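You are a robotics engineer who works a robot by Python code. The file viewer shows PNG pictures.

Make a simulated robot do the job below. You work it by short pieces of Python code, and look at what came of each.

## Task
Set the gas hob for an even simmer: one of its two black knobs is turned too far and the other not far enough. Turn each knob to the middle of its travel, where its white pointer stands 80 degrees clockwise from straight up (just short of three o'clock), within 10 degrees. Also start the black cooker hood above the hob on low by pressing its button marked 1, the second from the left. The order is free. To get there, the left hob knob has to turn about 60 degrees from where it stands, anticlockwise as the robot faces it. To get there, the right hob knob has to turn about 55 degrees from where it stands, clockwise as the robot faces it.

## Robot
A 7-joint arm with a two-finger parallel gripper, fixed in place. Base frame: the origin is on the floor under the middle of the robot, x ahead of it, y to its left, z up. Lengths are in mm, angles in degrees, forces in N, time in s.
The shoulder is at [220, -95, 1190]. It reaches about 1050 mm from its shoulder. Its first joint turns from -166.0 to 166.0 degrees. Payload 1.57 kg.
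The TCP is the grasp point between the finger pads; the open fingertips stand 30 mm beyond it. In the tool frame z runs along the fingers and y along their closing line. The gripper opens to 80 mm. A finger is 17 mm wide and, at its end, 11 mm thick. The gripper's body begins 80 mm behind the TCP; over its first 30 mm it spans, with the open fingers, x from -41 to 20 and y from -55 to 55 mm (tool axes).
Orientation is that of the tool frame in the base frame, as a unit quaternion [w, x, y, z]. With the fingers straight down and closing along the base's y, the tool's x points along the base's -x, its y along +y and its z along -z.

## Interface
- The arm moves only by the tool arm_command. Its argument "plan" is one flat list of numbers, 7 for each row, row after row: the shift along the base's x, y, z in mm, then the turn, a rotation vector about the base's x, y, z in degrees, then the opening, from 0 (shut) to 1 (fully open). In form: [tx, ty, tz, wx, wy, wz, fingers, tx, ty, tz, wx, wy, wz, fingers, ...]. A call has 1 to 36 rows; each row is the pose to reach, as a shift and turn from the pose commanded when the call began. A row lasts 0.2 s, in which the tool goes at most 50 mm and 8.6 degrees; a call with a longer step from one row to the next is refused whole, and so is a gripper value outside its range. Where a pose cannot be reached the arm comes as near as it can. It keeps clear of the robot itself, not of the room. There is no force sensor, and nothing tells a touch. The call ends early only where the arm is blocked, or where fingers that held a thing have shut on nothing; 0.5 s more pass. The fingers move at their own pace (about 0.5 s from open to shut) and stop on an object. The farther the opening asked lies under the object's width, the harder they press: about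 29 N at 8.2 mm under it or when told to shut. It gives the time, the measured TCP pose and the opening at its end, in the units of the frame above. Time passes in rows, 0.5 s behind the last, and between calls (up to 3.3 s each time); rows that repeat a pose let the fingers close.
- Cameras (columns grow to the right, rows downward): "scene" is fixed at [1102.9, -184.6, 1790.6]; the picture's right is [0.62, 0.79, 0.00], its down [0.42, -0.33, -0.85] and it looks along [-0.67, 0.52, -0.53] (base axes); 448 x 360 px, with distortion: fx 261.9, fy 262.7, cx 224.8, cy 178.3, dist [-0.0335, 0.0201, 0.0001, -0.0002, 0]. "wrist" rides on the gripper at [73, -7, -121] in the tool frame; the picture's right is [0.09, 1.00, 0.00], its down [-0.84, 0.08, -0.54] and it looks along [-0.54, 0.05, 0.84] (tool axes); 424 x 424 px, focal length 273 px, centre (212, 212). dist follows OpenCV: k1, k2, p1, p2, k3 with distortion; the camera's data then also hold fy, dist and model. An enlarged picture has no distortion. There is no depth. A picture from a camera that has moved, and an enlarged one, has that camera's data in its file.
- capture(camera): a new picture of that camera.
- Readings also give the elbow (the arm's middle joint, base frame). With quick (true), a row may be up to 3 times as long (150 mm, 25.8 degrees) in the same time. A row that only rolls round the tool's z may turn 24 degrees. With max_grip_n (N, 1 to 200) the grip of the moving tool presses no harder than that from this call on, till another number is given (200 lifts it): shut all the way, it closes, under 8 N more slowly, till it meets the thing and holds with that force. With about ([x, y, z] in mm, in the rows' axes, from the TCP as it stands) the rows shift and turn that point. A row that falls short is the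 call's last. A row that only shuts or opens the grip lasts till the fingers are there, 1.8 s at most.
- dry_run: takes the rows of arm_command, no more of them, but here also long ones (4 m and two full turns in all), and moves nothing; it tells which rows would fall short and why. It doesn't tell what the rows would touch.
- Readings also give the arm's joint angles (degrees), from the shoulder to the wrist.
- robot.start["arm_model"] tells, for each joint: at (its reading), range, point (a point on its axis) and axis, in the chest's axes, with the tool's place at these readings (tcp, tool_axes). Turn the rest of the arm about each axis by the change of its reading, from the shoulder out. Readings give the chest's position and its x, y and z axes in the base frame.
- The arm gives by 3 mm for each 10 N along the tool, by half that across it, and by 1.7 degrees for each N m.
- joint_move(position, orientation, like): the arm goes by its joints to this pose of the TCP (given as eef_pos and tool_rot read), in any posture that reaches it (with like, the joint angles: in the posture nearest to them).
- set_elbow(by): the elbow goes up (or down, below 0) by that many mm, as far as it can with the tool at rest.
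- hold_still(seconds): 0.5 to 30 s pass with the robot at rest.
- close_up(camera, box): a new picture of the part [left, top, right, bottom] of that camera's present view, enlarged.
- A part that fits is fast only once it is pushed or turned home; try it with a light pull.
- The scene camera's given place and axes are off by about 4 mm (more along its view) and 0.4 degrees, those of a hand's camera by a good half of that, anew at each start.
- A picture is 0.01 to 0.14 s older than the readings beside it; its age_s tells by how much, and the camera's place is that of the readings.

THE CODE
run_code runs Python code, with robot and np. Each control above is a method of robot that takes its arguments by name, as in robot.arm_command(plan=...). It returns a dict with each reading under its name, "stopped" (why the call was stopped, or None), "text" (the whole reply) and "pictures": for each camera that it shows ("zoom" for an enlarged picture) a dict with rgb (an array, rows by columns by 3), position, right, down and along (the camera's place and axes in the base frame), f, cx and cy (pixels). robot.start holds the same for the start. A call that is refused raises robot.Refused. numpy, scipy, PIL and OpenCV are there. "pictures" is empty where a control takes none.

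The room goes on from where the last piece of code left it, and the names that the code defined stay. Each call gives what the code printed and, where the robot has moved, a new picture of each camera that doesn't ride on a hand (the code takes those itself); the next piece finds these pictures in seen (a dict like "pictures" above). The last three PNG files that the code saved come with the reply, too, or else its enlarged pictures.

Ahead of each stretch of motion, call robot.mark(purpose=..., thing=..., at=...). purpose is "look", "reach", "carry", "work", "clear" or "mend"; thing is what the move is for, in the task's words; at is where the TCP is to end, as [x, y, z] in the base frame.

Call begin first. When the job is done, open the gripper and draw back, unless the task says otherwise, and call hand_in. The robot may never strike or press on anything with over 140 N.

Request:
begin()

```text
The code runs in /workdir/runs/start0.
time: 0.0
eef_pos: [433.1, 156.2, 1569.3]
tool_rot: [0.0, -0.001, 1.0, 0.0]
finger_gap: 79.8
joint angles: [-50.1, -7.9, -0.4, 78.1, -55.3, 141.8, -5.5]
elbow: [208.5, -111.5, 1626.1]
chest position: [219.7, 0.2, 1189.9]
chest axes: [[1.0, -0.0002, -0.0007], [0.0002, 1.0, 0.0003], [0.0007, -0.0003, 1.0]]
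at 0 s; pictures: scene
```

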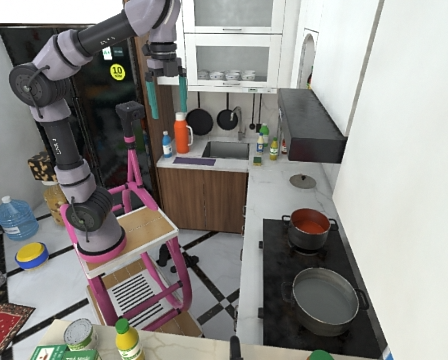

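```python
from PIL import Image
print(robot.start.keys())
print(robot.start['arm_model'])
print(robot.start['text'])
r=robot.capture(camera='wrist'); print(r['text'])
Image.fromarray(r['pictures']['wrist']['rgb']).resize((848,848),Image.LANCZOS).save('w.png')
r=robot.capture(camera='scene')
p=r['pictures']['scene']; print({k:v for k,v in p.items() if k!='rgb'})
Image.fromarray(p['rgb']).resize((448*3,360*3),Image.LANCZOS).save('s.png')
r=robot.close_up(camera='scene',box=[230,200,390,360]); print(r['text'])
Image.fromarray(r['pictures']['zoom']['rgb']).save('z.png')
```

```text
dict_keys(['stopped', 'text', 'time', 'eef_pos', 'tool_rot', 'finger_gap', 'joint angles', 'elbow', 'chest position', 'chest axes', 'pictures', 'arm_model'])
{'at': [-50.15, -7.92, -0.38, 78.11, -55.3, 141.76, -5.5], 'range': [[-164.0, 164.0], [-84.0, 118.0], [-147.0, 147.0], [2.0, 147.0], [-164.0, 164.0], [-164.0, 164.0], [-172.0, 172.0]], 'point': [[-0.7, -94.7, -149.3], [-0.8, -94.7, 0.7], [-12.4, -108.4, 129.8], [-13.6, -109.9, 436.7], [52.5, -31.8, 516.7], [211.7, 156.4, 605.5], [211.7, 156.4, 535.5]], 'axis': [[0.0007, -0.0003, -1.0], [-0.7677, 0.6408, -0.0007], [-0.089, -0.1056, 0.9904], [-0.7635, 0.6458, 0.0002], [0.6076, 0.7182, 0.3391], [0.0833, 0.862, -0.5], [0.0004, 0.0002, -1.0]], 'slides': [False, False, False, False, False, False, False], 'tcp': [211.8, 156.4, 380.5], 'tool_axes': [[-1.0, 0.0001, -0.0004], [0.0001, 1.0, 0.0002], [0.0004, 0.0002, -1.0]]}
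time: 0.0
eef_pos: [433.1, 156.2, 1569.3]
tool_rot: [0.0, -0.001, 1.0, 0.0]
finger_gap: 79.8
joint angles: [-50.1, -7.9, -0.4, 78.1, -55.3, 141.8, -5.5]
elbow: [208.5, -111.5, 1626.1]
chest position: [219.7, 0.2, 1189.9]
chest axes: [[1.0, -0.0002, -0.0007], [0.0002, 1.0, 0.0003], [0.0007, -0.0003, 1.0]]
taken
{'position': array([1102.9, -184.6, 1790.6]), 'right': array([0.6175, 0.7865, 0.    ]), 'down': array([ 0.4163, -0.3268, -0.8485]), 'along': array([-0.6674,  0.524 , -0.5292]), 'f': 261.9, 'cx': 224.8, 'cy': 178.3, 'fy': 262.7, 'dist': array([-0.0335,  0.0201,  0.0001, -0.0002,  0.    ]), 'model': 'radial', 'age_s': 0.087}
2.21 times; it has an f, cx and cy of its own
at 0 s; pictures: w.png, s.png, z.png
```

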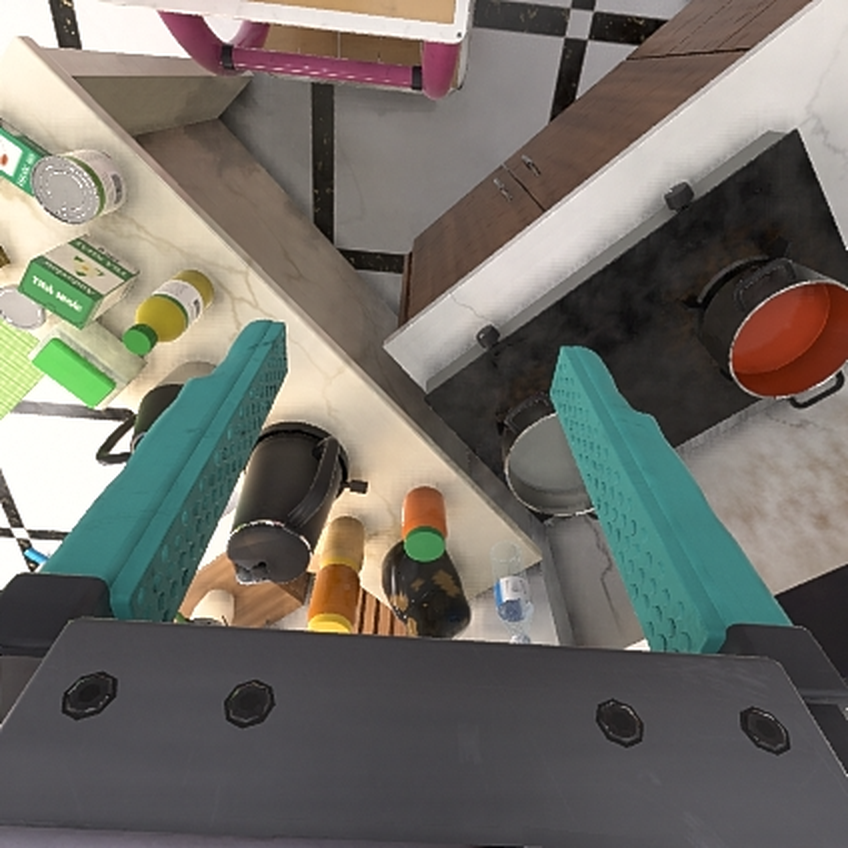

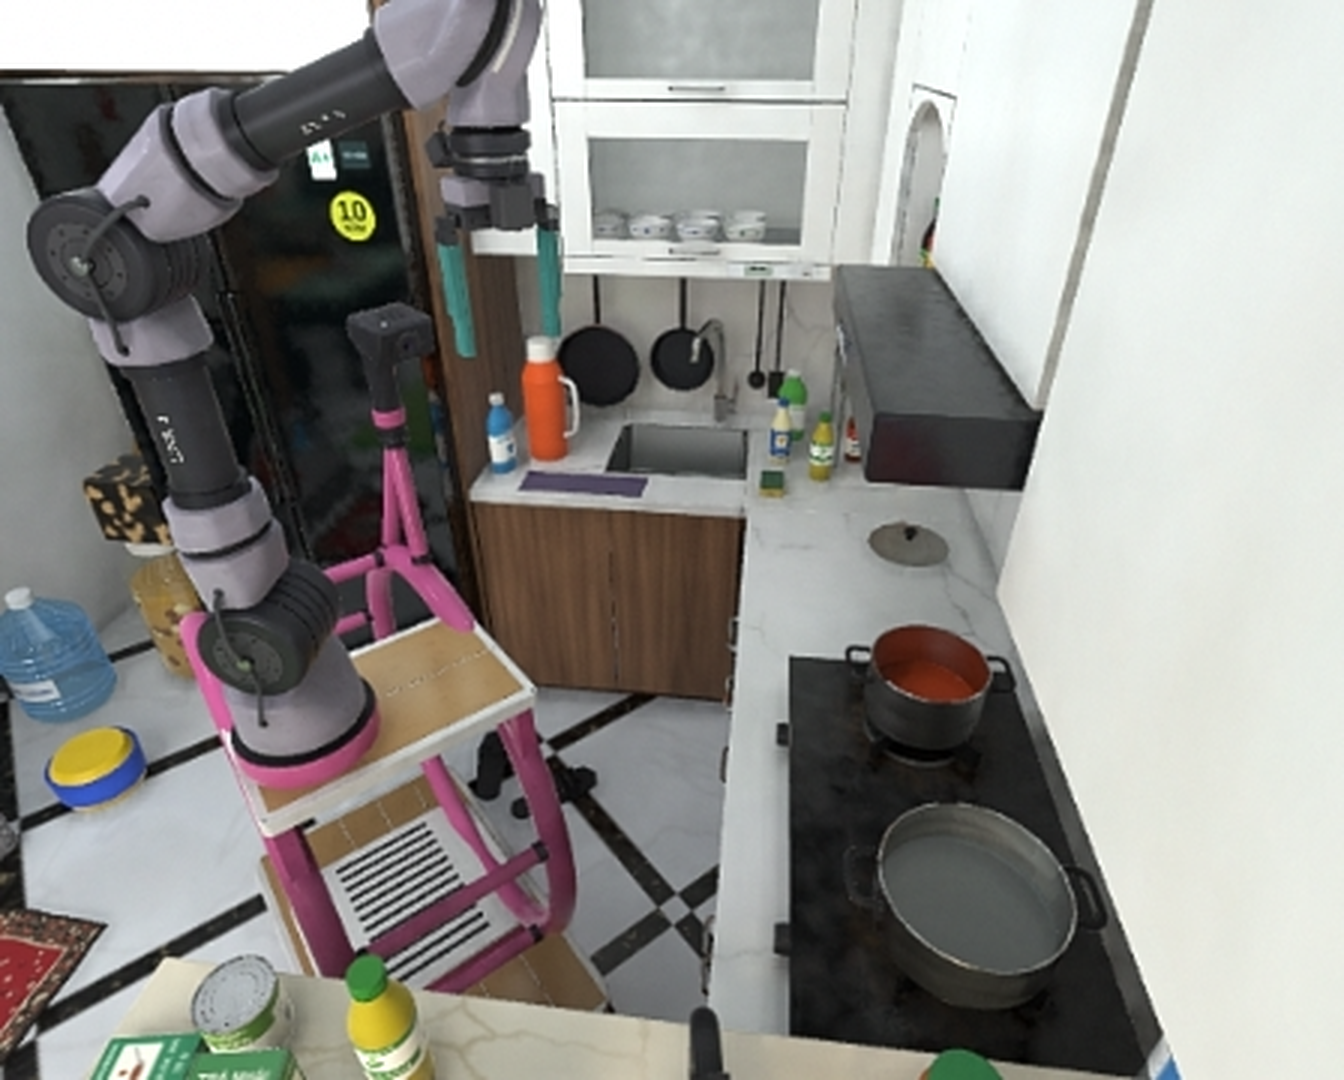

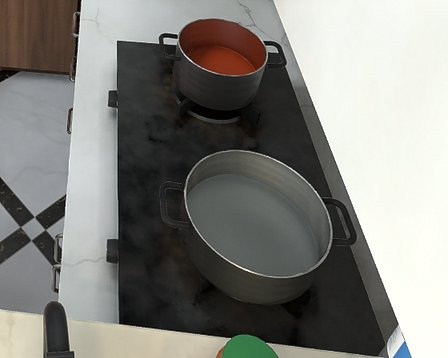

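```python
import cv2
from scipy.spatial.transform import Rotation as Rot
np.set_printoptions(precision=2,suppress=True)
def zoom(cam,box):
    return robot.close_up(camera=cam,box=box)['pictures']['zoom']
def ray(p,u,v):
    if 'dist' in p:
        K=np.array([[p['f'],0,p['cx']],[0,p['fy'],p['cy']],[0,0,1]])
        x,y=cv2.undistortPoints(np.array([[[u,v]]],float),K,np.array(p['dist']))[0,0]
    else:
        x=(u-p['cx'])/p['f']; y=(v-p['cy'])/p.get('fy',p['f'])
    d=np.array(p['along'])+x*np.array(p['right'])+y*np.array(p['down'])
    return np.array(p['position'],float),d/np.linalg.norm(d)
def tri(rs):
    A=np.zeros((3,3));b=np.zeros(3)
    for o,d in rs:
        M=np.eye(3)-np.outer(d,d);A+=M;b+=M@o
    X=np.linalg.solve(A,b)
    return X,[float(np.linalg.norm(np.cross(X-o,d))) for o,d in rs]
def proj(p,X):
    d=np.array(X)-p['position'];z=d@p['along']
    return np.array([p['cx']+p['f']*(d@p['right'])/z,p['cy']+p.get('fy',p['f'])*(d@p['down'])/z])
def hit(r,n,c):
    o,d=r;n=np.array(n,float);return o+d*(c-o@n)/(d@n)
def mont(ps,name,s=2):
    ims=[Image.fromarray(p['rgb']).resize((int(p['rgb'].shape[1]*s),int(p['rgb'].shape[0]*s)),Image.BICUBIC) for p in ps]
    M=Image.new('RGB',(sum(i.width for i in ims),max(i.height for i in ims)));x=0
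    for i in ims: M.paste(i,(x,0));x+=i.width
    M.save(name)
w0=robot.capture(camera='wrist')['pictures']['wrist']
s0=robot.capture(camera='scene')['pictures']['scene']
sL=zoom('scene',[232,215,292,275]); sR=zoom('scene',[232,283,292,343])
wL=zoom('wrist',[310,68,370,128]); wR=zoom('wrist',[214,139,274,199])
sH=zoom('scene',[260,80,350,170])
mont([sL,sR],'a.png');mont([wL,wR],'b.png');mont([sH],'c.png',3)
for p in (sL,sR,wL,wR,sH): print(p['rgb'].shape,{k:v for k,v in p.items() if k!='rgb'})
```

```text
(358, 448, 3) {'position': array([1102.9, -184.6, 1790.6]), 'right': array([0.62, 0.79, 0.  ]), 'down': array([ 0.42, -0.33, -0.85]), 'along': array([-0.67,  0.52, -0.53]), 'f': 1555.5, 'cx': 1.8, 'cy': -217.8, 'age_s': 0.087}
(358, 448, 3) {'position': array([1102.9, -184.6, 1790.6]), 'right': array([0.62, 0.79, 0.  ]), 'down': array([ 0.42, -0.33, -0.85]), 'along': array([-0.67,  0.52, -0.53]), 'f': 1534.6, 'cx': 3.3, 'cy': -614.8, 'age_s': 0.087}
(424, 424, 3) {'position': array([ 360.5,  149. , 1691.4]), 'right': array([-0.09,  1.  ,  0.  ]), 'down': array([0.84, 0.08, 0.54]), 'along': array([ 0.54,  0.05, -0.84]), 'f': 1926.7, 'cx': -692.5, 'cy': 1017.6, 'age_s': 0.053}
(424, 424, 3) {'position': array([ 360.5,  149. , 1691.4]), 'right': array([-0.09,  1.  ,  0.  ]), 'down': array([0.84, 0.08, 0.54]), 'along': array([ 0.54,  0.05, -0.84]), 'f': 1926.7, 'cx': -14.1, 'cy': 515.9, 'age_s': 0.053}
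(358, 448, 3) {'position': array([1102.9, -184.6, 1790.6]), 'right': array([0.62, 0.79, 0.  ]), 'down': array([ 0.42, -0.33, -0.85]), 'along': array([-0.67,  0.52, -0.53]), 'f': 1034.6, 'cx': -95.5, 'cy': 390.9, 'age_s': 0.087}
at 0 s; pictures: a.png, b.png, c.png
```

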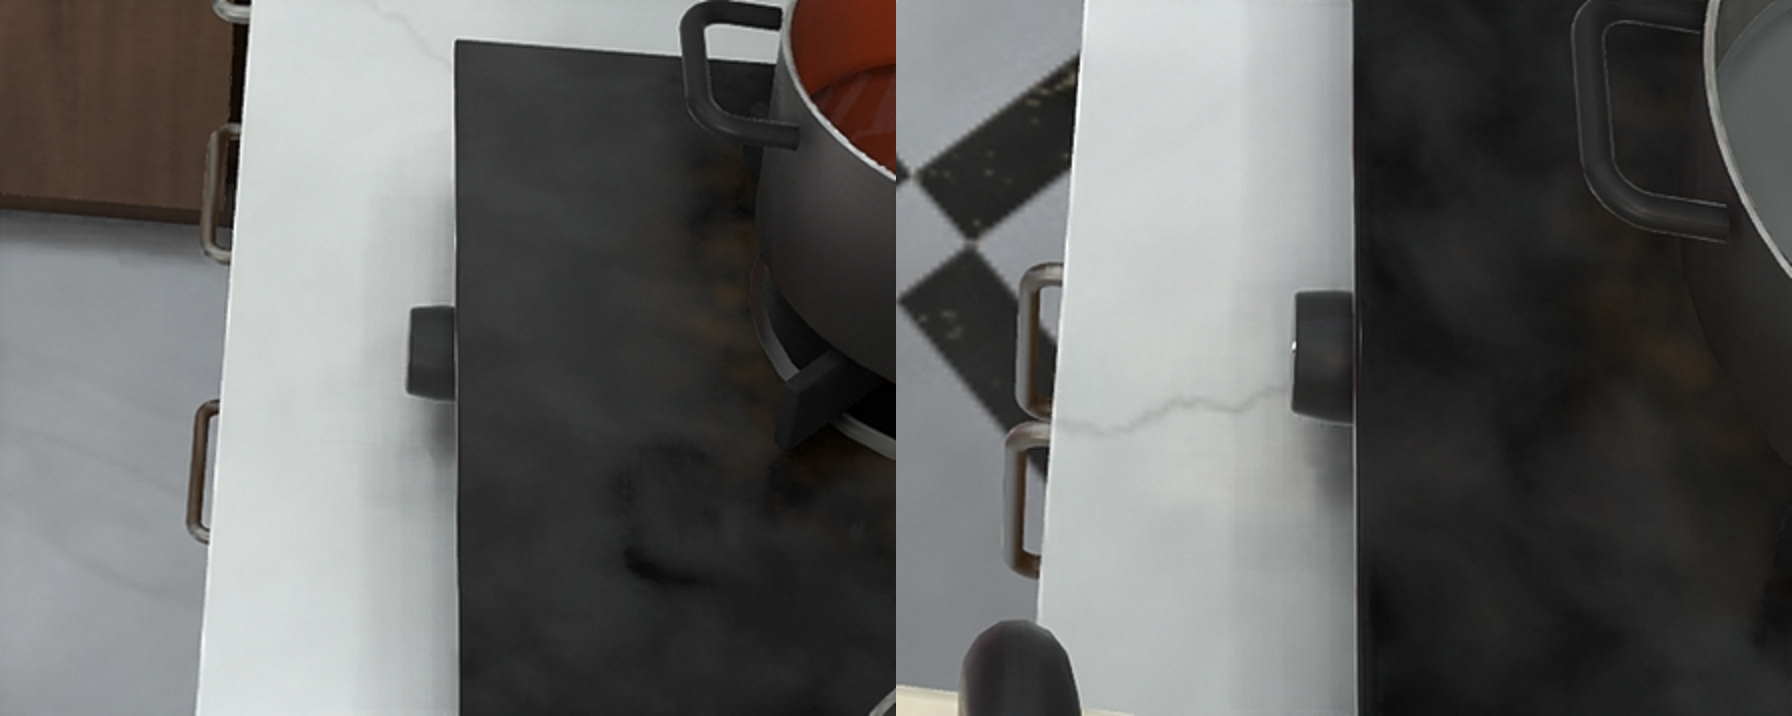

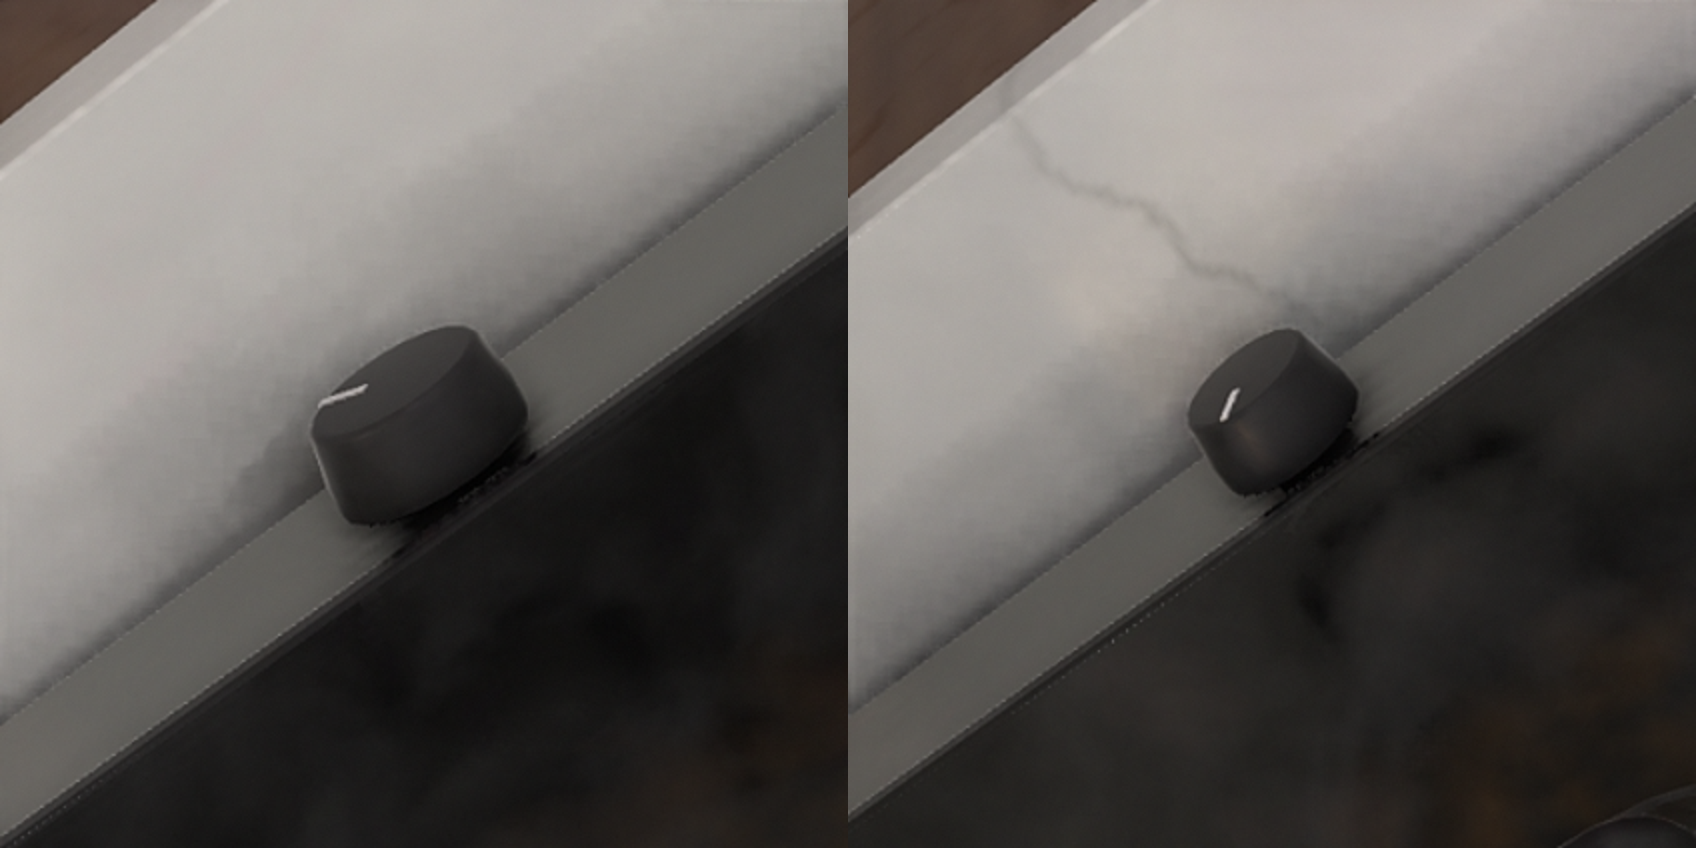

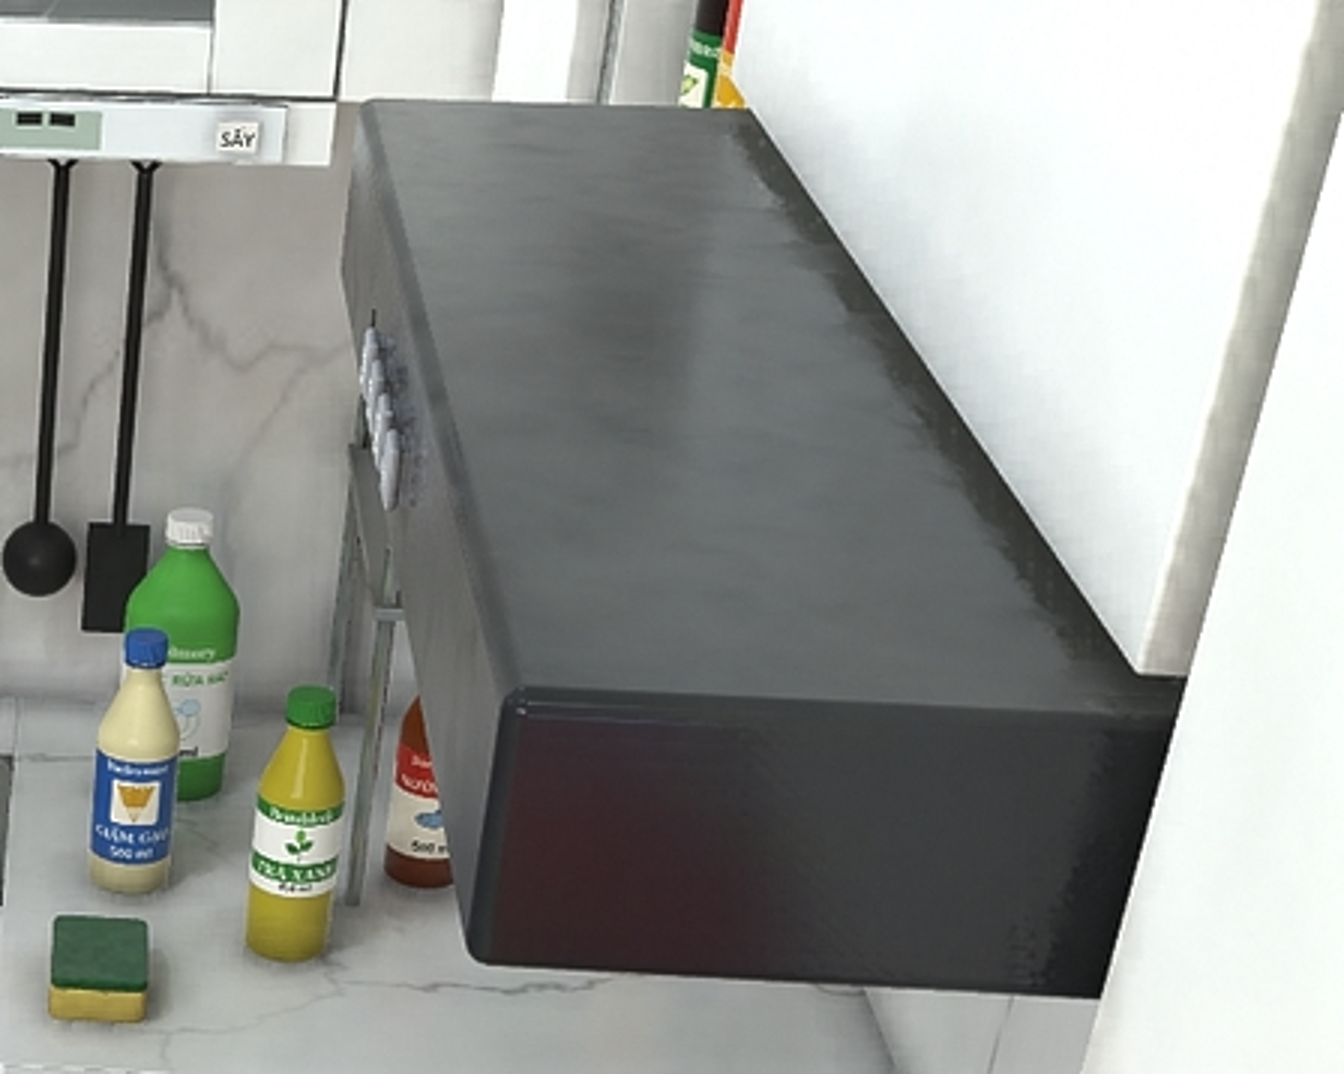

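```python
KL,e=tri([ray(sL,408/2,352/2),ray(wL,393/2,382/2)]);print('L face',KL,e)
KR,e=tri([ray(sR,(1293-896)/2,353/2),ray(wR,(1245-848)/2,378/2)]);print('R face',KR,e)
print(KL-KR,np.linalg.norm(KL-KR),np.degrees(np.arctan2(*(KL-KR)[1::-1])))
print('hob corner',tri([ray(sL,456/2,40/2),ray(w0,796/2,129/2)]))
print('crack at edge',tri([ray(sR,(1055-896)/2,420/2),ray(wR,(1008-848)/2,117/2)]))
print('bar corner',tri([ray(s0,166/3,958/3),ray(w0,20/2,37/2)]))
print('bottle cap',tri([ray(s0,367/3,970/3),ray(w0,138/2,341/2)]))
print('can',tri([ray(s0,237/3,995/3),ray(w0,65/2,190/2)]))
print('green cap',tri([ray(s0,960/3,1072/3),ray(w0,425/2,545/2)]))
# hob edge direction
for z in (KL[2]+25,):
    a=hit(ray(wL,848/2,232/2),[0,0,1],z);b=hit(ray(wR,0,820/2),[0,0,1],z);print(a,b,np.degrees(np.arctan2(*(a-b)[1::-1])))
    a=hit(ray(sL,456/2,40/2),[0,0,1],z);b=hit(ray(sR,(1358-896)/2,700/2),[0,0,1],z);print(a,b,np.degrees(np.arctan2(*(a-b)[1::-1])))
for z in (1550,1600,1650):
    a=hit(ray(sH,365/3,102/3),[0,0,1],z);b=hit(ray(sH,508/3,692/3),[0,0,1],z);print(z,a,b,np.linalg.norm(a-b),np.degrees(np.arctan2(*(a-b)[1::-1])))
z1=zoom('wrist',[324,250,424,350]); z2=zoom('wrist',[150,110,290,250])
mont([z1,z2],'a.png')
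```

```text
L face [470.67 534.34 813.85] [4.685644740438203, 4.685644740438285]
R face [723.75 283.58 807.98] [5.024130253810412, 5.024130253810165]
[-253.08  250.76    5.88] 356.3198576445349 135.26412025188782
hob corner (array([376.4 , 650.75, 859.61]), [3.1502072274686634, 3.1502072274686985])
crack at edge (array([676.58, 221.26, 770.35]), [4.752568253913201, 4.752568253913165])
bar corner (array([ 364.54, -327.06,  918.34]), [7.773783233827704, 7.77378323382777])
bottle cap (array([ 646.42, -159.43, 1112.18]), [5.211447207370105, 5.21144720737021])
can (array([ 513.58, -267.91,  996.98]), [4.0940976527384, 4.094097652738634])
green cap (array([1002.26,  208.16, 1050.4 ]), [2.193325427134672, 2.1933254271345115])
[433.32 610.2  838.85] [841.66 201.08 838.85] 134.94609390243886
[360.53 665.31 838.85] [821.63 205.22 838.85] 135.06243046428006
1550 [ 409.69  631.13 1550.  ] [ 755.84  284.72 1550.  ] 489.7123267225113 134.97824708093074
1600 [ 553.75  461.61 1600.  ] [ 827.96  187.19 1600.  ] 387.9433477693709 134.97824708093074
1650 [ 697.81  292.09 1650.  ] [ 900.09   89.66 1650.  ] 286.1743688162305 134.97824708093074
at 0 s; pictures: a.png
```

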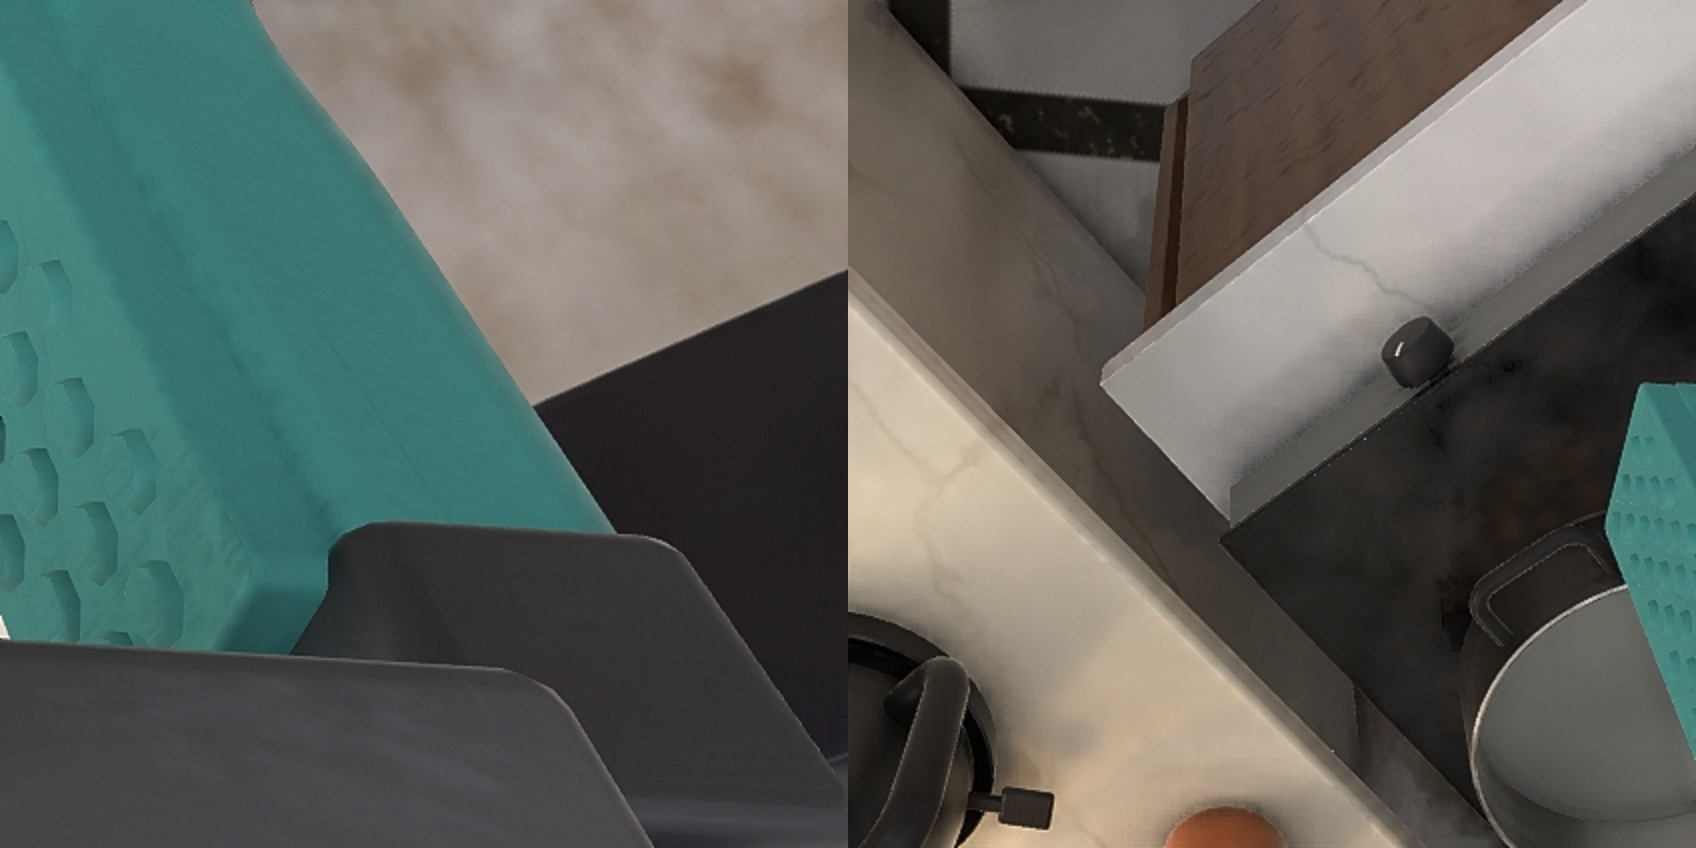

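```python
N=np.array([1,1,0])/2**.5; Lf=np.array([-1,1,0])/2**.5; Z=np.array([0,0,1.])
B=np.stack([N,Lf,Z],1)
k=lambda X:B.T@np.array(X,float)
W=lambda n,l,z:B@np.array([n,l,z],float)
def line2(r1,r2):  # intersection in the n,z plane
    o1,d1=k(r1[0])[[0,2]],k(r1[1])[[0,2]];o2,d2=k(r2[0])[[0,2]],k(r2[1])[[0,2]]
    t=np.linalg.solve(np.stack([d1,-d2],1),o2-o1);return o1+t[0]*d1
print('hood bottom front',line2(ray(z1,533/2,405/2),ray(sH,472/3,955/3)),line2(ray(z1,847/2,270/2),ray(sH,342/3,270/3)))
hn=line2(ray(z1,533/2,405/2),ray(sH,472/3,955/3))[0]
for nm,(u,v) in dict(tl=(362,104),tr=(505,695),br=(472,958),bl=(342,270),b0=(368,360),b4=(390,470)).items(): print(nm,k(hit(ray(sH,u/3,v/3),N,hn)))
print('KL',k(KL),'KR',k(KR),'scene cam',k(s0['position']),'tcp',k(robot.start['eef_pos']))
print('counter edge',line2(ray(wR,(1008-848)/2,117/2),ray(sR,(1055-896)/2,420/2)))
print('hob edge',line2(ray(wR,0,820/2),ray(sR,(1358-896)/2,700/2)))
print('bar edge',k(hit(ray(w0,10,18.5),Z,918)),k(hit(ray(w0,541/2,556/2),Z,918)))
print('cart corner',k(tri([ray(s0,535/3,688/3),ray(w0,466/2,38/2)])[0]),tri([ray(s0,535/3,688/3),ray(w0,466/2,38/2)]))
print('bottle',k([646,-159,1112]))
for p,a,b,K in ((wL,(366,387),(320,404),KL),(wR,(1237-848,390),(1223-848,419),KR)):
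    A=k(hit(ray(p,a[0]/2,a[1]/2),N,711));Bq=k(hit(ray(p,b[0]/2,b[1]/2),N,711));d=Bq-A
    print(A,Bq,'ang cw',np.degrees(np.arctan2(-d[1],d[2])))
print('dia',np.linalg.norm(hit(ray(wL,312/2,433/2),N,711)-hit(ray(wL,474/2,331/2),N,711)))
print('len',k(hit(ray(sR,(1293-896)/2,353/2),Z,810)),k(hit(ray(sR,(1352-896)/2,353/2),Z,810)))
g=zoom('scene',[110,0,230,125]); mont([g],'a.png',3)
```

```text
hood bottom front [ 752.64 1435.84] [ 751.   1437.13]
tl [ 752.64  375.24 1499.9 ]
tr [ 752.64 -216.65 1500.67]
br [ 752.64 -224.89 1435.38]
bl [ 752.64  386.2  1431.4 ]
b0 [ 752.64  226.06 1443.49]
b4 [ 752.64  103.05 1444.63]
KL [710.65  45.02 813.85] KR [ 712.29 -311.25  807.98] scene cam [ 649.34 -910.4  1790.6 ] tcp [ 416.7 -195.8 1569.3]
counter edge [631.11 797.87]
hob edge [723.58 869.95]
bar edge [  34.41 -485.43  918.  ] [1133.09 -487.89  918.  ]
cart corner [ 357.74  -99.38 1010.26] (array([ 323.23,  182.69, 1010.26]), [7.523482796355051, 7.523482796355123])
bottle [ 344.36 -569.22 1112.  ]
[711.    41.54 817.73] [711.    34.17 809.86] ang cw 136.87689502327655
[ 711.   -309.51  826.66] [ 711.   -314.76  836.19] ang cw 28.855662366275325
dia 34.210050833867435
len [ 707.68 -315.27  810.  ] [ 727.03 -312.94  810.  ]
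at 0 s; pictures: a.png
```

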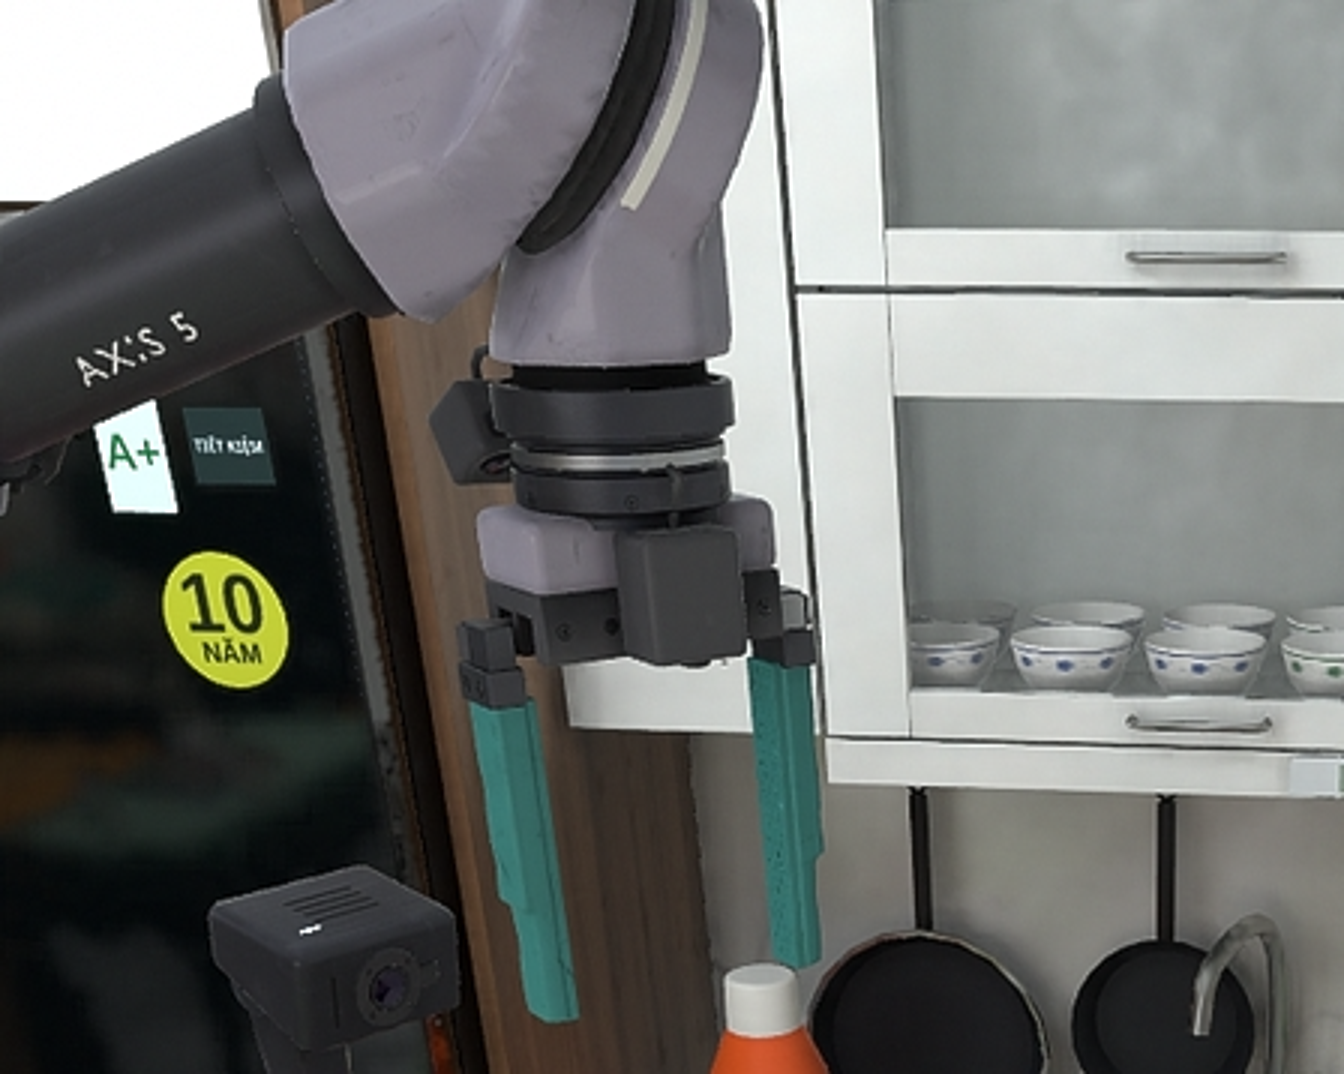

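```python
am=robot.start['arm_model']; CP=np.array(robot.start['chest position']); CA=np.array(robot.start['chest axes']).T
q0=np.array(am['at']); PT=np.array(am['point']); AX=np.array(am['axis']); AX/=np.linalg.norm(AX,axis=1)[:,None]; RG=np.array(am['range'])
def fk(q,full=False):
    R=np.eye(3);t=np.zeros(3);pts=[];axs=[]
    for i in range(7):
        pts.append(CP+CA@(R@PT[i]+t));axs.append(CA@R@AX[i])
        Ri=Rot.from_rotvec(AX[i]*np.radians(q[i]-q0[i])).as_matrix()
        t=t+R@(PT[i]-Ri@PT[i]);R=R@Ri
    p=CP+CA@(R@np.array(am['tcp'])+t);Rt=CA@R@np.array(am['tool_axes']).T
    return (p,Rt,np.array(pts),np.array(axs)) if full else (p,Rt)
def ik(q,p,R):
    q=np.array(q,float)
    for _ in range(60):
        pc,Rc,pts,axs=fk(q,True)
        e=np.r_[(p-pc)/300,Rot.from_matrix(R@Rc.T).as_rotvec()]
        if np.linalg.norm(e)<1e-5:break
        J=np.r_[np.cross(axs,pc-pts).T/300,axs.T]
        dq=J.T@np.linalg.solve(J@J.T+1e-4*np.eye(6),e)
        q+=np.degrees(dq*min(1,0.1/np.abs(dq).max()))
    return q
def Rk(roll=0,pitch=0,yaw=0):
    # fingers along N, camera (tool x) up at roll 0; roll>0 clockwise as faced; pitch>0 fingers down
    R0=np.stack([Z,np.cross(N,Z),N],1)
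    return (Rot.from_rotvec(Z*np.radians(yaw))*Rot.from_rotvec(Lf*np.radians(pitch))*Rot.from_rotvec(N*np.radians(roll))).as_matrix()@R0
def q2R(q): return Rot.from_quat([q[1],q[2],q[3],q[0]]).as_matrix()
def sim(q,ways,n=20):
    p,R=fk(q)
    for p2,R2 in ways:
        w=Rot.from_matrix(R2@R.T).as_rotvec();Q=[]
        for s in np.linspace(0,1,n+1)[1:]:
            q=ik(q,p+(p2-p)*s,Rot.from_rotvec(w*s).as_matrix()@R);Q.append(q)
        print('turn',round(np.degrees(np.linalg.norm(w))),'q',q.round(0),'elbow',k(fk(q,True)[2][3]).round(0),'margin',np.minimum(np.array(Q)-RG[:,0],RG[:,1]-np.array(Q)).min().round(0))
        p,R=p2,R2
    return q
for hr in (180,90,-90,0,45,-45):
  for kr in (0,180):
    if abs((hr-kr+180)%360-180)>100: continue
    print('hood roll',hr,'knob',kr)
    sim(q0,[(W(620,130,1465),Rk(hr)),(W(720,130,1465),Rk(hr)),(W(620,130,1465),Rk(hr)),(W(630,45,830),Rk(kr+30)),(W(697,45,811),Rk(kr+30)),(W(697,45,811),Rk(kr-30)),(W(630,-311,811),Rk(kr-28)),(W(697,-311,811),Rk(kr+28))])
```

```text
hood roll 180 knob 180
turn 98 q [ -65.   11.   33.  109. -134.   70.  104.] elbow [ 187. -163. 1611.] margin 30.0
turn 0 q [ -62.   20.   31.   97. -137.   64.  103.] elbow [ 256. -149. 1587.] margin 27.0
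turn 0 q [ -65.   11.   33.  109. -134.   70.  104.] elbow [ 187. -163. 1611.] margin 27.0
turn 30 q [ -76.   82.    9.  108. -193.  129.  162.] elbow [ 457.   10. 1212.] margin -29.0
turn 0 q [ -71.   85.   10.   98. -194.  119.  162.] elbow [ 479.  -27. 1192.] margin -30.0
turn 60 q [ -83.   84.   -3.   98. -177.  108.  119.] elbow [ 434.   45. 1197.] margin -29.0
turn 2 q [ -71.   99.  -33.  116. -203.  135.  146.] elbow [ 479.  -55. 1093.] margin -39.0
turn 56 q [ -52.   87.  -19.  108. -221.  130.  182.] elbow [ 522. -179. 1172.] margin -57.0
hood roll 90 knob 0
turn 149 q [ -71.   10.   26.  109. -133.   69.   15.] elbow [ 180. -157. 1612.] margin 27.0
turn 0 q [ -67.   19.   23.   97. -135.   62.   15.] elbow [ 245. -139. 1589.] margin 29.0
turn 0 q [ -71.   10.   26.  109. -133.   69.   15.] elbow [ 180. -157. 1612.] margin 29.0
turn 60 q [ -90.   81.   -5.  108. -173.  114.    2.] elbow [ 398.   85. 1215.] margin -11.0
turn 0 q [ -85.   84.   -5.   98. -175.  106.    1.] elbow [ 426.   55. 1196.] margin -11.0
turn 60 q [ -97.   87.  -18.   98. -160.   94.  -43.] elbow [ 369.  112. 1179.] margin -10.0
turn 2 q [ -82.  107.  -41.  116. -184.  122.  -12.] elbow [ 429.    3. 1036.] margin -20.0
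turn 56 q [ -66.   94.  -32.  108. -203.  123.   23.] elbow [ 497.  -85. 1125.] margin -39.0
hood roll 90 knob 180
turn 149 q [ -71.   10.   26.  109. -133.   69.   15.] elbow [ 180. -157. 1612.] margin 27.0
turn 0 q [ -67.   19.   23.   97. -135.   62.   15.] elbow [ 245. -139. 1589.] margin 29.0
turn 0 q [ -71.   10.   26.  109. -133.   69.   15.] elbow [ 180. -157. 1612.] margin 29.0
turn 120 q [ -68.   84.   17.  108. -208.  137.  147.] elbow [ 486.  -43. 1198.] margin -44.0
turn 0 q [ -61.   87.   20.   98. -207.  125.  148.] elbow [ 503.  -87. 1174.] margin -44.0
turn 60 q [ -74.   84.    6.   98. -189.  116.  106.] elbow [ 468.   -7. 1195.] margin -42.0
turn 2 q [ -63.   94.  -27.  116. -217.  143.  131.] elbow [ 504. -106. 1124.] margin -53.0
turn 56 q [ -42.   85.  -10.  108. -231.  130.  169.] elbow [ 523. -251. 1190.] margin -67.0
hood roll -90 knob 0
turn 98 q [ 26. -55.  77. 109. -27.  -5. 172.] elbow [   8.  124. 1445.] margin -0.0
turn 0 q [ 42. -54.  86.  97. -26.  -6. 173.] elbow [ 108.  132. 1446.] margin -1.0
turn 0 q [ 26. -55.  77. 109. -27.  -5. 172.] elbow [   8.  124. 1445.] margin -1.0
turn 120 q [  41. -110.  127.  108.   83.  -44.  267.] elbow [  94.  179. 1018.] margin -95.0
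turn 0 q [  50. -113.  123.   98.   83.  -43.  263.] elbow [ 157.  166. 1002.] margin -95.0
turn 60 q [  48. -117.  120.   98.   83.  -38.  204.] elbow [140. 156. 978.] margin -88.0
turn 2 q [  59. -143.  125.  116.   77.  -67.  264.] elbow [180.   4. 829.] margin -92.0
turn 56 q [  74. -137.  115.  108.   73.  -70.  314.] elbow [257.   8. 860.] margin -142.0
hood roll -90 knob 180
turn 98 q [ 26. -55.  77. 109. -27.  -5. 172.] elbow [   8.  124. 1445.] margin -0.0
turn 0 q [ 42. -54.  86.  97. -26.  -6. 173.] elbow [ 108.  132. 1446.] margin -1.0
turn 0 q [ 26. -55.  77. 109. -27.  -5. 172.] elbow [   8.  124. 1445.] margin -1.0
turn 60 q [  21. -141.  109.  108.    2.   -4.  173.] elbow [ 18.  35. 844.] margin -57.0
turn 0 q [  35. -144.   98.   98.    3.   -2.  173.] elbow [ 85.  30. 834.] margin -60.0
turn 60 q [  35. -145.   97.   98.  -27.   -3.  144.] elbow [ 86.  24. 830.] margin -61.0
turn 2 q [ -40. -167.  188.  116.   52.  -22.  115.] elbow [  32. -222.  758.] margin -83.0
turn 56 q [ -30. -176.  179.  108.   49.  -23.  172.] elbow [  99. -223.  754.] margin -92.0
hood roll 0 knob 0
turn 149 q [-51.  13.  50. 109.  85. -75. 142.] elbow [ 208. -178. 1608.] margin 29.0
turn 0 q [-50.  24.  47.  97.  77. -71. 136.] elbow [ 284. -175. 1578.] margin 30.0
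turn 0 q [-51.  13.  50. 109.  85. -75. 142.] elbow [ 208. -178. 1608.] margin 30.0
turn 30 q [ -66.   84.   19.  108.   76. -139.  251.] elbow [ 490.  -52. 1195.] margin -79.0
turn 0 q [ -65.   86.   16.   98.   63. -122.  239.] elbow [ 493.  -59. 1184.] margin -78.0
turn 60 q [ -76.   84.    4.   98.   69. -115.  185.] elbow [ 461.    4. 1196.] margin -64.0
turn 2 q [ -50.   89.  -17.  116.   67. -150.  233.] elbow [ 523. -196. 1162.] margin -61.0
turn 56 q [ -42.   85.  -10.  108.   44. -130.  264.] elbow [ 523. -250. 1190.] margin -92.0
hood roll 45 knob 0
turn 180 q [ 25. -52.  79. 109. 208.   5.  65.] elbow [   8.  108. 1465.] margin -44.0
turn 0 q [ 41. -50.  90.  97. 207.   6.  65.] elbow [ 108.  112. 1472.] margin -44.0
turn 0 q [ 25. -52.  79. 109. 208.   5.  65.] elbow [   8.  108. 1465.] margin -44.0
turn 15 q [  42. -109.  128.  108.  239.   46.   62.] elbow [ 101.  183. 1027.] margin -75.0
turn 0 q [  51. -112.  124.   98.  239.   45.   60.] elbow [ 162.  168. 1009.] margin -75.0
turn 60 q [  44. -123.  115.   98.  248.   29.   12.] elbow [119. 136. 942.] margin -84.0
turn 2 q [  56. -146.  126.  116.  222.   64.   50.] elbow [164.  -7. 818.] margin -80.0
turn 56 q [  76. -134.  117.  108.  211.   75.   91.] elbow [277.  17. 877.] margin -61.0
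hood roll -45 knob 0
turn 120 q [ 25. -52.  79. 109.  32.  -5. 156.] elbow [   8.  108. 1465.] margin 16.0
turn 0 q [ 41. -50.  90.  97.  31.  -6. 156.] elbow [ 108.  111. 1472.] margin 16.0
turn 0 q [ 25. -52.  79. 109.  32.  -5. 156.] elbow [   8.  108. 1465.] margin 16.0
turn 75 q [ 55. -96. 140. 108.  84. -68. 264.] elbow [ 185.  196. 1111.] margin -92.0
turn 0 q [ 62. -99. 138.  98.  81. -65. 259.] elbow [ 240.  176. 1092.] margin -91.0
turn 60 q [  59. -102.  134.   98.   82.  -61.  200.] elbow [ 220.  178. 1074.] margin -84.0
turn 2 q [  74. -130.  127.  116.   80.  -87.  259.] elbow [270.  43. 895.] margin -87.0
turn 56 q [  85. -122.  123.  108.   73.  -89.  308.] elbow [343.  30. 941.] margin -136.0
at 0 s; pictures: none, as the robot has not moved
```

```python
from scipy.optimize import least_squares
def ik3(q,p,R,q3):
    def f(x):
        pc,Rc=fk(x);return np.r_[(p-pc)/300,Rot.from_matrix(R@Rc.T).as_rotvec(),np.radians(x[2]-q3)]
    def J(x):
        pc,Rc,pts,axs=fk(x,True);return np.r_[-np.cross(axs,pc-pts).T/300,-axs.T,[[0,0,1,0,0,0,0]]]*np.pi/180
    s=least_squares(f,q,J,max_nfev=40);x=(s.x+180)%360-180;return x,s.cost
for nm,p,R,qs in (('H',W(720,130,1465),Rk(0),[-85,20,0,97]),('L',W(697,45,811),Rk(0),[-80,85,0,98]),('Lpre',W(620,45,820),Rk(0),[-80,85,0,98]),('R',W(697,-311,811),Rk(0),[-32,85,0,108]),('Rpre',W(620,-311,820),Rk(0),[-32,85,0,108])):
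    for br in ([-170,100,0],[70,-100,180]):
        for q3 in (-60,-40,-20,0,20,40,60):
            x,c=ik3(np.r_[qs[0]+q3*.8,qs[1],q3,qs[3],br].astype(float),p,R,q3)
            print(nm,x.round(0),'ok' if c<1e-7 else 'NO',k(fk(x,True)[2][3]).round(0))
    print()
```

```text
H [-129.   28.  -60.   97. -119.   31.  -48.] ok [ 145.   -3. 1564.]
H [-117.   22.  -40.   97. -123.   41.  -57.] ok [ 173.  -50. 1583.]
H [-102.   19.  -20.   97. -127.   49.  -64.] ok [ 196.  -83. 1590.]
H [ -86.   18.    0.   97. -131.   55.  -69.] ok [ 218. -109. 1592.]
H [ -70.   19.   20.   97. -135.   60.  -74.] ok [ 241. -135. 1590.]
H [ -55.   22.   40.   97. -140.   67.  -80.] ok [ 270. -163. 1583.]
H [ -42.   28.   60.   97. -147.   77.  -89.] ok [ 312. -197. 1564.]
H [-129.   28.  -60.   97.   77.  -31.  148.] ok [ 145.   -3. 1564.]
H [-117.   22.  -40.   97.   78.  -41.  144.] ok [ 173.  -50. 1583.]
H [-102.   19.  -20.   97.   78.  -49.  142.] ok [ 196.  -83. 1590.]
H [-86.  18.   0.  97.  78. -55. 140.] ok [ 218. -109. 1592.]
H [-70.  19.  20.  97.  78. -60. 139.] ok [ 241. -135. 1590.]
H [-55.  22.  40.  97.  77. -67. 137.] ok [ 270. -163. 1583.]
H [-42.  28.  60.  97.  76. -77. 134.] ok [ 312. -197. 1564.]

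L [-132.  116.  -60.   98. -117.   38.   35.] ok [142. 157. 980.]
L [-116.   97.  -40.   98. -137.   68.   11.] ok [ 253.  173. 1104.]
L [ -98.   87.  -20.   98. -158.   92.  -11.] ok [ 361.  118. 1175.]
L [-80.  84.   0.  98. 179. 111. -35.] ok [ 446.   27. 1197.]
L [-62.  87.  20.  98. 153. 125. -62.] ok [ 502.  -84. 1175.]
L [-44.  97.  40.  98. 128. 128. -87.] ok [ 515. -205. 1104.]
L [ -27.  116.   60.   98.  111.  115. -105.] ok [ 461. -304.  980.]
L [-132.  116.  -60.   98.   83.  -38. -126.] ok [142. 157. 980.]
L [-116.   97.  -40.   98.   81.  -68. -131.] ok [ 253.  173. 1104.]
L [ -98.   87.  -20.   98.   77.  -92. -136.] ok [ 361.  118. 1175.]
L [ -80.   84.    0.   98.   71. -111. -143.] ok [ 446.   27. 1197.]
L [ -62.   87.   20.   98.   60. -125. -154.] ok [ 502.  -84. 1175.]
L [ -44.   97.   40.   98.   40. -128. -175.] ok [ 515. -205. 1104.]
L [ -27.  116.   60.   98.    7. -115.  151.] ok [ 461. -304.  980.]

Lpre [157. 176. -60. 108. -62. -46.  77.] ok [  89. -184.  756.]
Lpre [-128.   98.  -40.  108. -130.   66.   18.] ok [ 169.  197. 1096.]
Lpre [-107.   86.  -20.  108. -153.   96.   -7.] ok [ 307.  156. 1181.]
Lpre [-86.  83.   0. 108. 180. 121. -35.] ok [ 417.   64. 1206.]
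Lpre [-65.  86.  20. 108. 146. 142. -69.] ok [ 492.  -57. 1181.]
Lpre [ -44.   98.   40.  108.   56. -151. -160.] ok [ 513. -200. 1096.]
Lpre [ -23.  123.   60.  108.   97.  123. -119.] ok [ 427. -324.  935.]
Lpre [ 157.  176.  -60.  108.   94.   46. -127.] ok [  89. -184.  756.]
Lpre [-128.   98.  -40.  108.   86.  -66. -126.] ok [ 169.  197. 1096.]
Lpre [-107.   86.  -20.  108.   85.  -96. -129.] ok [ 307.  156. 1181.]
Lpre [ -86.   83.    0.  108.   83. -121. -132.] ok [ 417.   64. 1206.]
Lpre [ -65.   86.   20.  108.   77. -142. -138.] ok [ 492.  -57. 1181.]
Lpre [ -44.   98.   40.  108.   56. -151. -160.] ok [ 513. -200. 1096.]
Lpre [ -23.  123.   60.  108.    3. -123.  146.] ok [ 427. -324.  935.]

R [ -99.  127.  -60.  108. -154.   83.   55.] ok [313.  28. 912.]
R [-75. 100. -40. 108. 170. 116.  10.] ok [ 466.  -33. 1081.]
R [-53.  88. -20. 108. 140. 130. -25.] ok [ 521. -173. 1170.]
R [-32.  84.   0. 108. 121. 128. -48.] ok [ 513. -321. 1196.]
R [-11.  88.  20. 108. 111. 113. -62.] ok [ 455. -456. 1170.]
R [ 11. 100.  40. 108. -20. -89. 159.] ok [ 344. -558. 1081.]
R [ 35. 127.  60. 108. -43. -51. 119.] ok [ 180. -545.  912.]
R [-99. 127. -60. 108.  73. -83. -78.] ok [313.  28. 912.]
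R [ -75.  100.  -40.  108.   68. -116.  -93.] ok [ 466.  -33. 1081.]
R [ -53.   88.  -20.  108.   54. -130. -111.] ok [ 521. -173. 1170.]
R [ -32.   84.    0.  108.   32. -128. -137.] ok [ 513. -321. 1196.]
R [ -11.   88.   20.  108.    6. -113. -168.] ok [ 455. -457. 1170.]
R [ 11. 100.  40. 108. -20. -89. 159.] ok [ 344. -558. 1081.]
R [ 35. 127.  60. 108. -43. -51. 119.] ok [ 180. -545.  912.]

Rpre [-118.  143.  -57.  118. -144.   70.   77.] NO [190.   1. 830.]
Rpre [-82. 106. -40. 119. 174. 125.  15.] ok [ 432.    4. 1043.]
Rpre [-54.  89. -20. 119. 125. 153. -40.] ok [ 520. -168. 1158.]
Rpre [ -29.   85.    0.  119.   42. -148. -127.] ok [ 507. -344. 1190.]
Rpre [ -4.  89.  20. 119.  99. 123. -75.] ok [ 423. -499. 1158.]
Rpre [ 24. 106.  40. 119. -30. -86. 148.] ok [ 257. -596. 1043.]
Rpre [ 62. 143.  57. 118. -39. -29.  84.] NO [  51. -464.  830.]
Rpre [-118.  143.  -57.  118.   75.  -70.  -64.] NO [190.   1. 830.]
Rpre [ -82.  106.  -40.  119.   81. -125.  -78.] ok [ 432.    4. 1043.]
Rpre [ -54.   89.  -20.  119.   73. -153.  -92.] ok [ 520. -168. 1158.]
Rpre [ -29.   85.    0.  119.   42. -148. -127.] ok [ 507. -344. 1190.]
Rpre [  -4.   89.   20.  119.    4. -123. -170.] ok [ 423. -499. 1158.]
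Rpre [ 24. 106.  40. 119. -30. -86. 148.] ok [ 257. -596. 1043.]
Rpre [ 62. 143.  57. 118. -39. -29.  84.] NO [  51. -464.  830.]
at 0 s; pictures: none, as the robot has not moved
```

```python
sB=zoom('scene',[266,98,298,130]); mont([sB],'a.png',3)
for z in (1455,1466,1475):
    print(z,k(hit(ray(sH,368/3,360/3),Z,z)),k(hit(ray(sH,390/3,470/3),Z,z)))
pH=W(610,100,1465)
for q3 in (-15,0):
    qH,c=ik3(np.array([-86,18,0,97,78,-55,-130.]),pH,Rk(90),q3);print(qH,c)
    for s in np.linspace(0,1,11):
        p,R,pts,_=fk(q0+(qH-q0)*s,True);a=fk(q0)[0];u=(pH-a)/np.linalg.norm(pH-a)
        print(round(s,1),k(p).round(0),k(R[:,2]),k(pts[5]).round(0),round(np.linalg.norm(np.cross(p-a,u))))
```

```text
1455 [ 749.22  188.38 1455.  ] [ 749.55   72.66 1455.  ]
1466 [ 745.94  152.36 1466.  ] [ 746.26   40.44 1466.  ]
1475 [ 743.26  122.89 1475.  ] [ 743.57   14.08 1475.  ]
[-106.28    5.72  -15.    113.93   82.43  -61.29 -125.14] 2.9209194398886867e-22
0.0 [ 416. -195. 1570.] [ 0.  0. -1.] [ 416. -195. 1795.] 0
0.1 [ 463. -163. 1541.] [ 0.11  0.03 -0.99] [ 437. -169. 1765.] 25
0.2 [ 509. -111. 1517.] [ 0.25  0.13 -0.96] [ 453. -140. 1733.] 36
0.3 [ 549.  -46. 1502.] [ 0.38  0.28 -0.88] [ 463. -108. 1701.] 31
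0.4 [ 580.   22. 1498.] [ 0.5   0.43 -0.75] [ 468.  -75. 1667.] 19
0.5 [ 602.   80. 1501.] [ 0.6   0.54 -0.59] [ 467.  -42. 1633.] 29
0.6 [ 619.  122. 1507.] [ 0.7   0.58 -0.41] [ 461.   -9. 1599.] 47
0.7 [ 630.  143. 1508.] [ 0.81  0.53 -0.25] [ 449.   23. 1565.] 55
0.8 [ 635.  143. 1501.] [ 0.9   0.41 -0.13] [ 432.   52. 1531.] 49
0.9 [ 630.  127. 1486.] [ 0.97  0.22 -0.05] [ 410.   78. 1498.] 29
1.0 [ 610.  100. 1465.] [ 1. -0.  0.] [ 385.  100. 1465.] 0
[ -92.28    5.54    0.    113.93   82.6   -62.98 -125.4 ] 1.1636055192977984e-13
0.0 [ 416. -195. 1570.] [ 0.  0. -1.] [ 416. -195. 1795.] 0
0.1 [ 463. -162. 1542.] [ 0.12  0.02 -0.99] [ 436. -167. 1765.] 24
0.2 [ 509. -109. 1518.] [ 0.26  0.12 -0.96] [ 451. -136. 1734.] 34
0.3 [ 549.  -42. 1503.] [ 0.39  0.27 -0.88] [ 461. -104. 1701.] 28
0.4 [ 579.   26. 1499.] [ 0.5   0.43 -0.75] [ 466.  -71. 1668.] 18
0.5 [ 601.   85. 1504.] [ 0.61  0.55 -0.58] [ 464.  -38. 1634.] 32
0.6 [ 617.  126. 1510.] [ 0.71  0.59 -0.4 ] [ 458.   -6. 1600.] 51
0.7 [ 628.  146. 1512.] [ 0.81  0.54 -0.24] [ 446.   25. 1566.] 60
0.8 [ 634.  145. 1505.] [ 0.91  0.41 -0.12] [ 430.   53. 1531.] 53
0.9 [ 629.  128. 1488.] [ 0.97  0.22 -0.04] [ 409.   78. 1498.] 32
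1.0 [ 610.  100. 1465.] [1. 0. 0.] [ 385.  100. 1465.] 0
at 0 s; pictures: a.png
```

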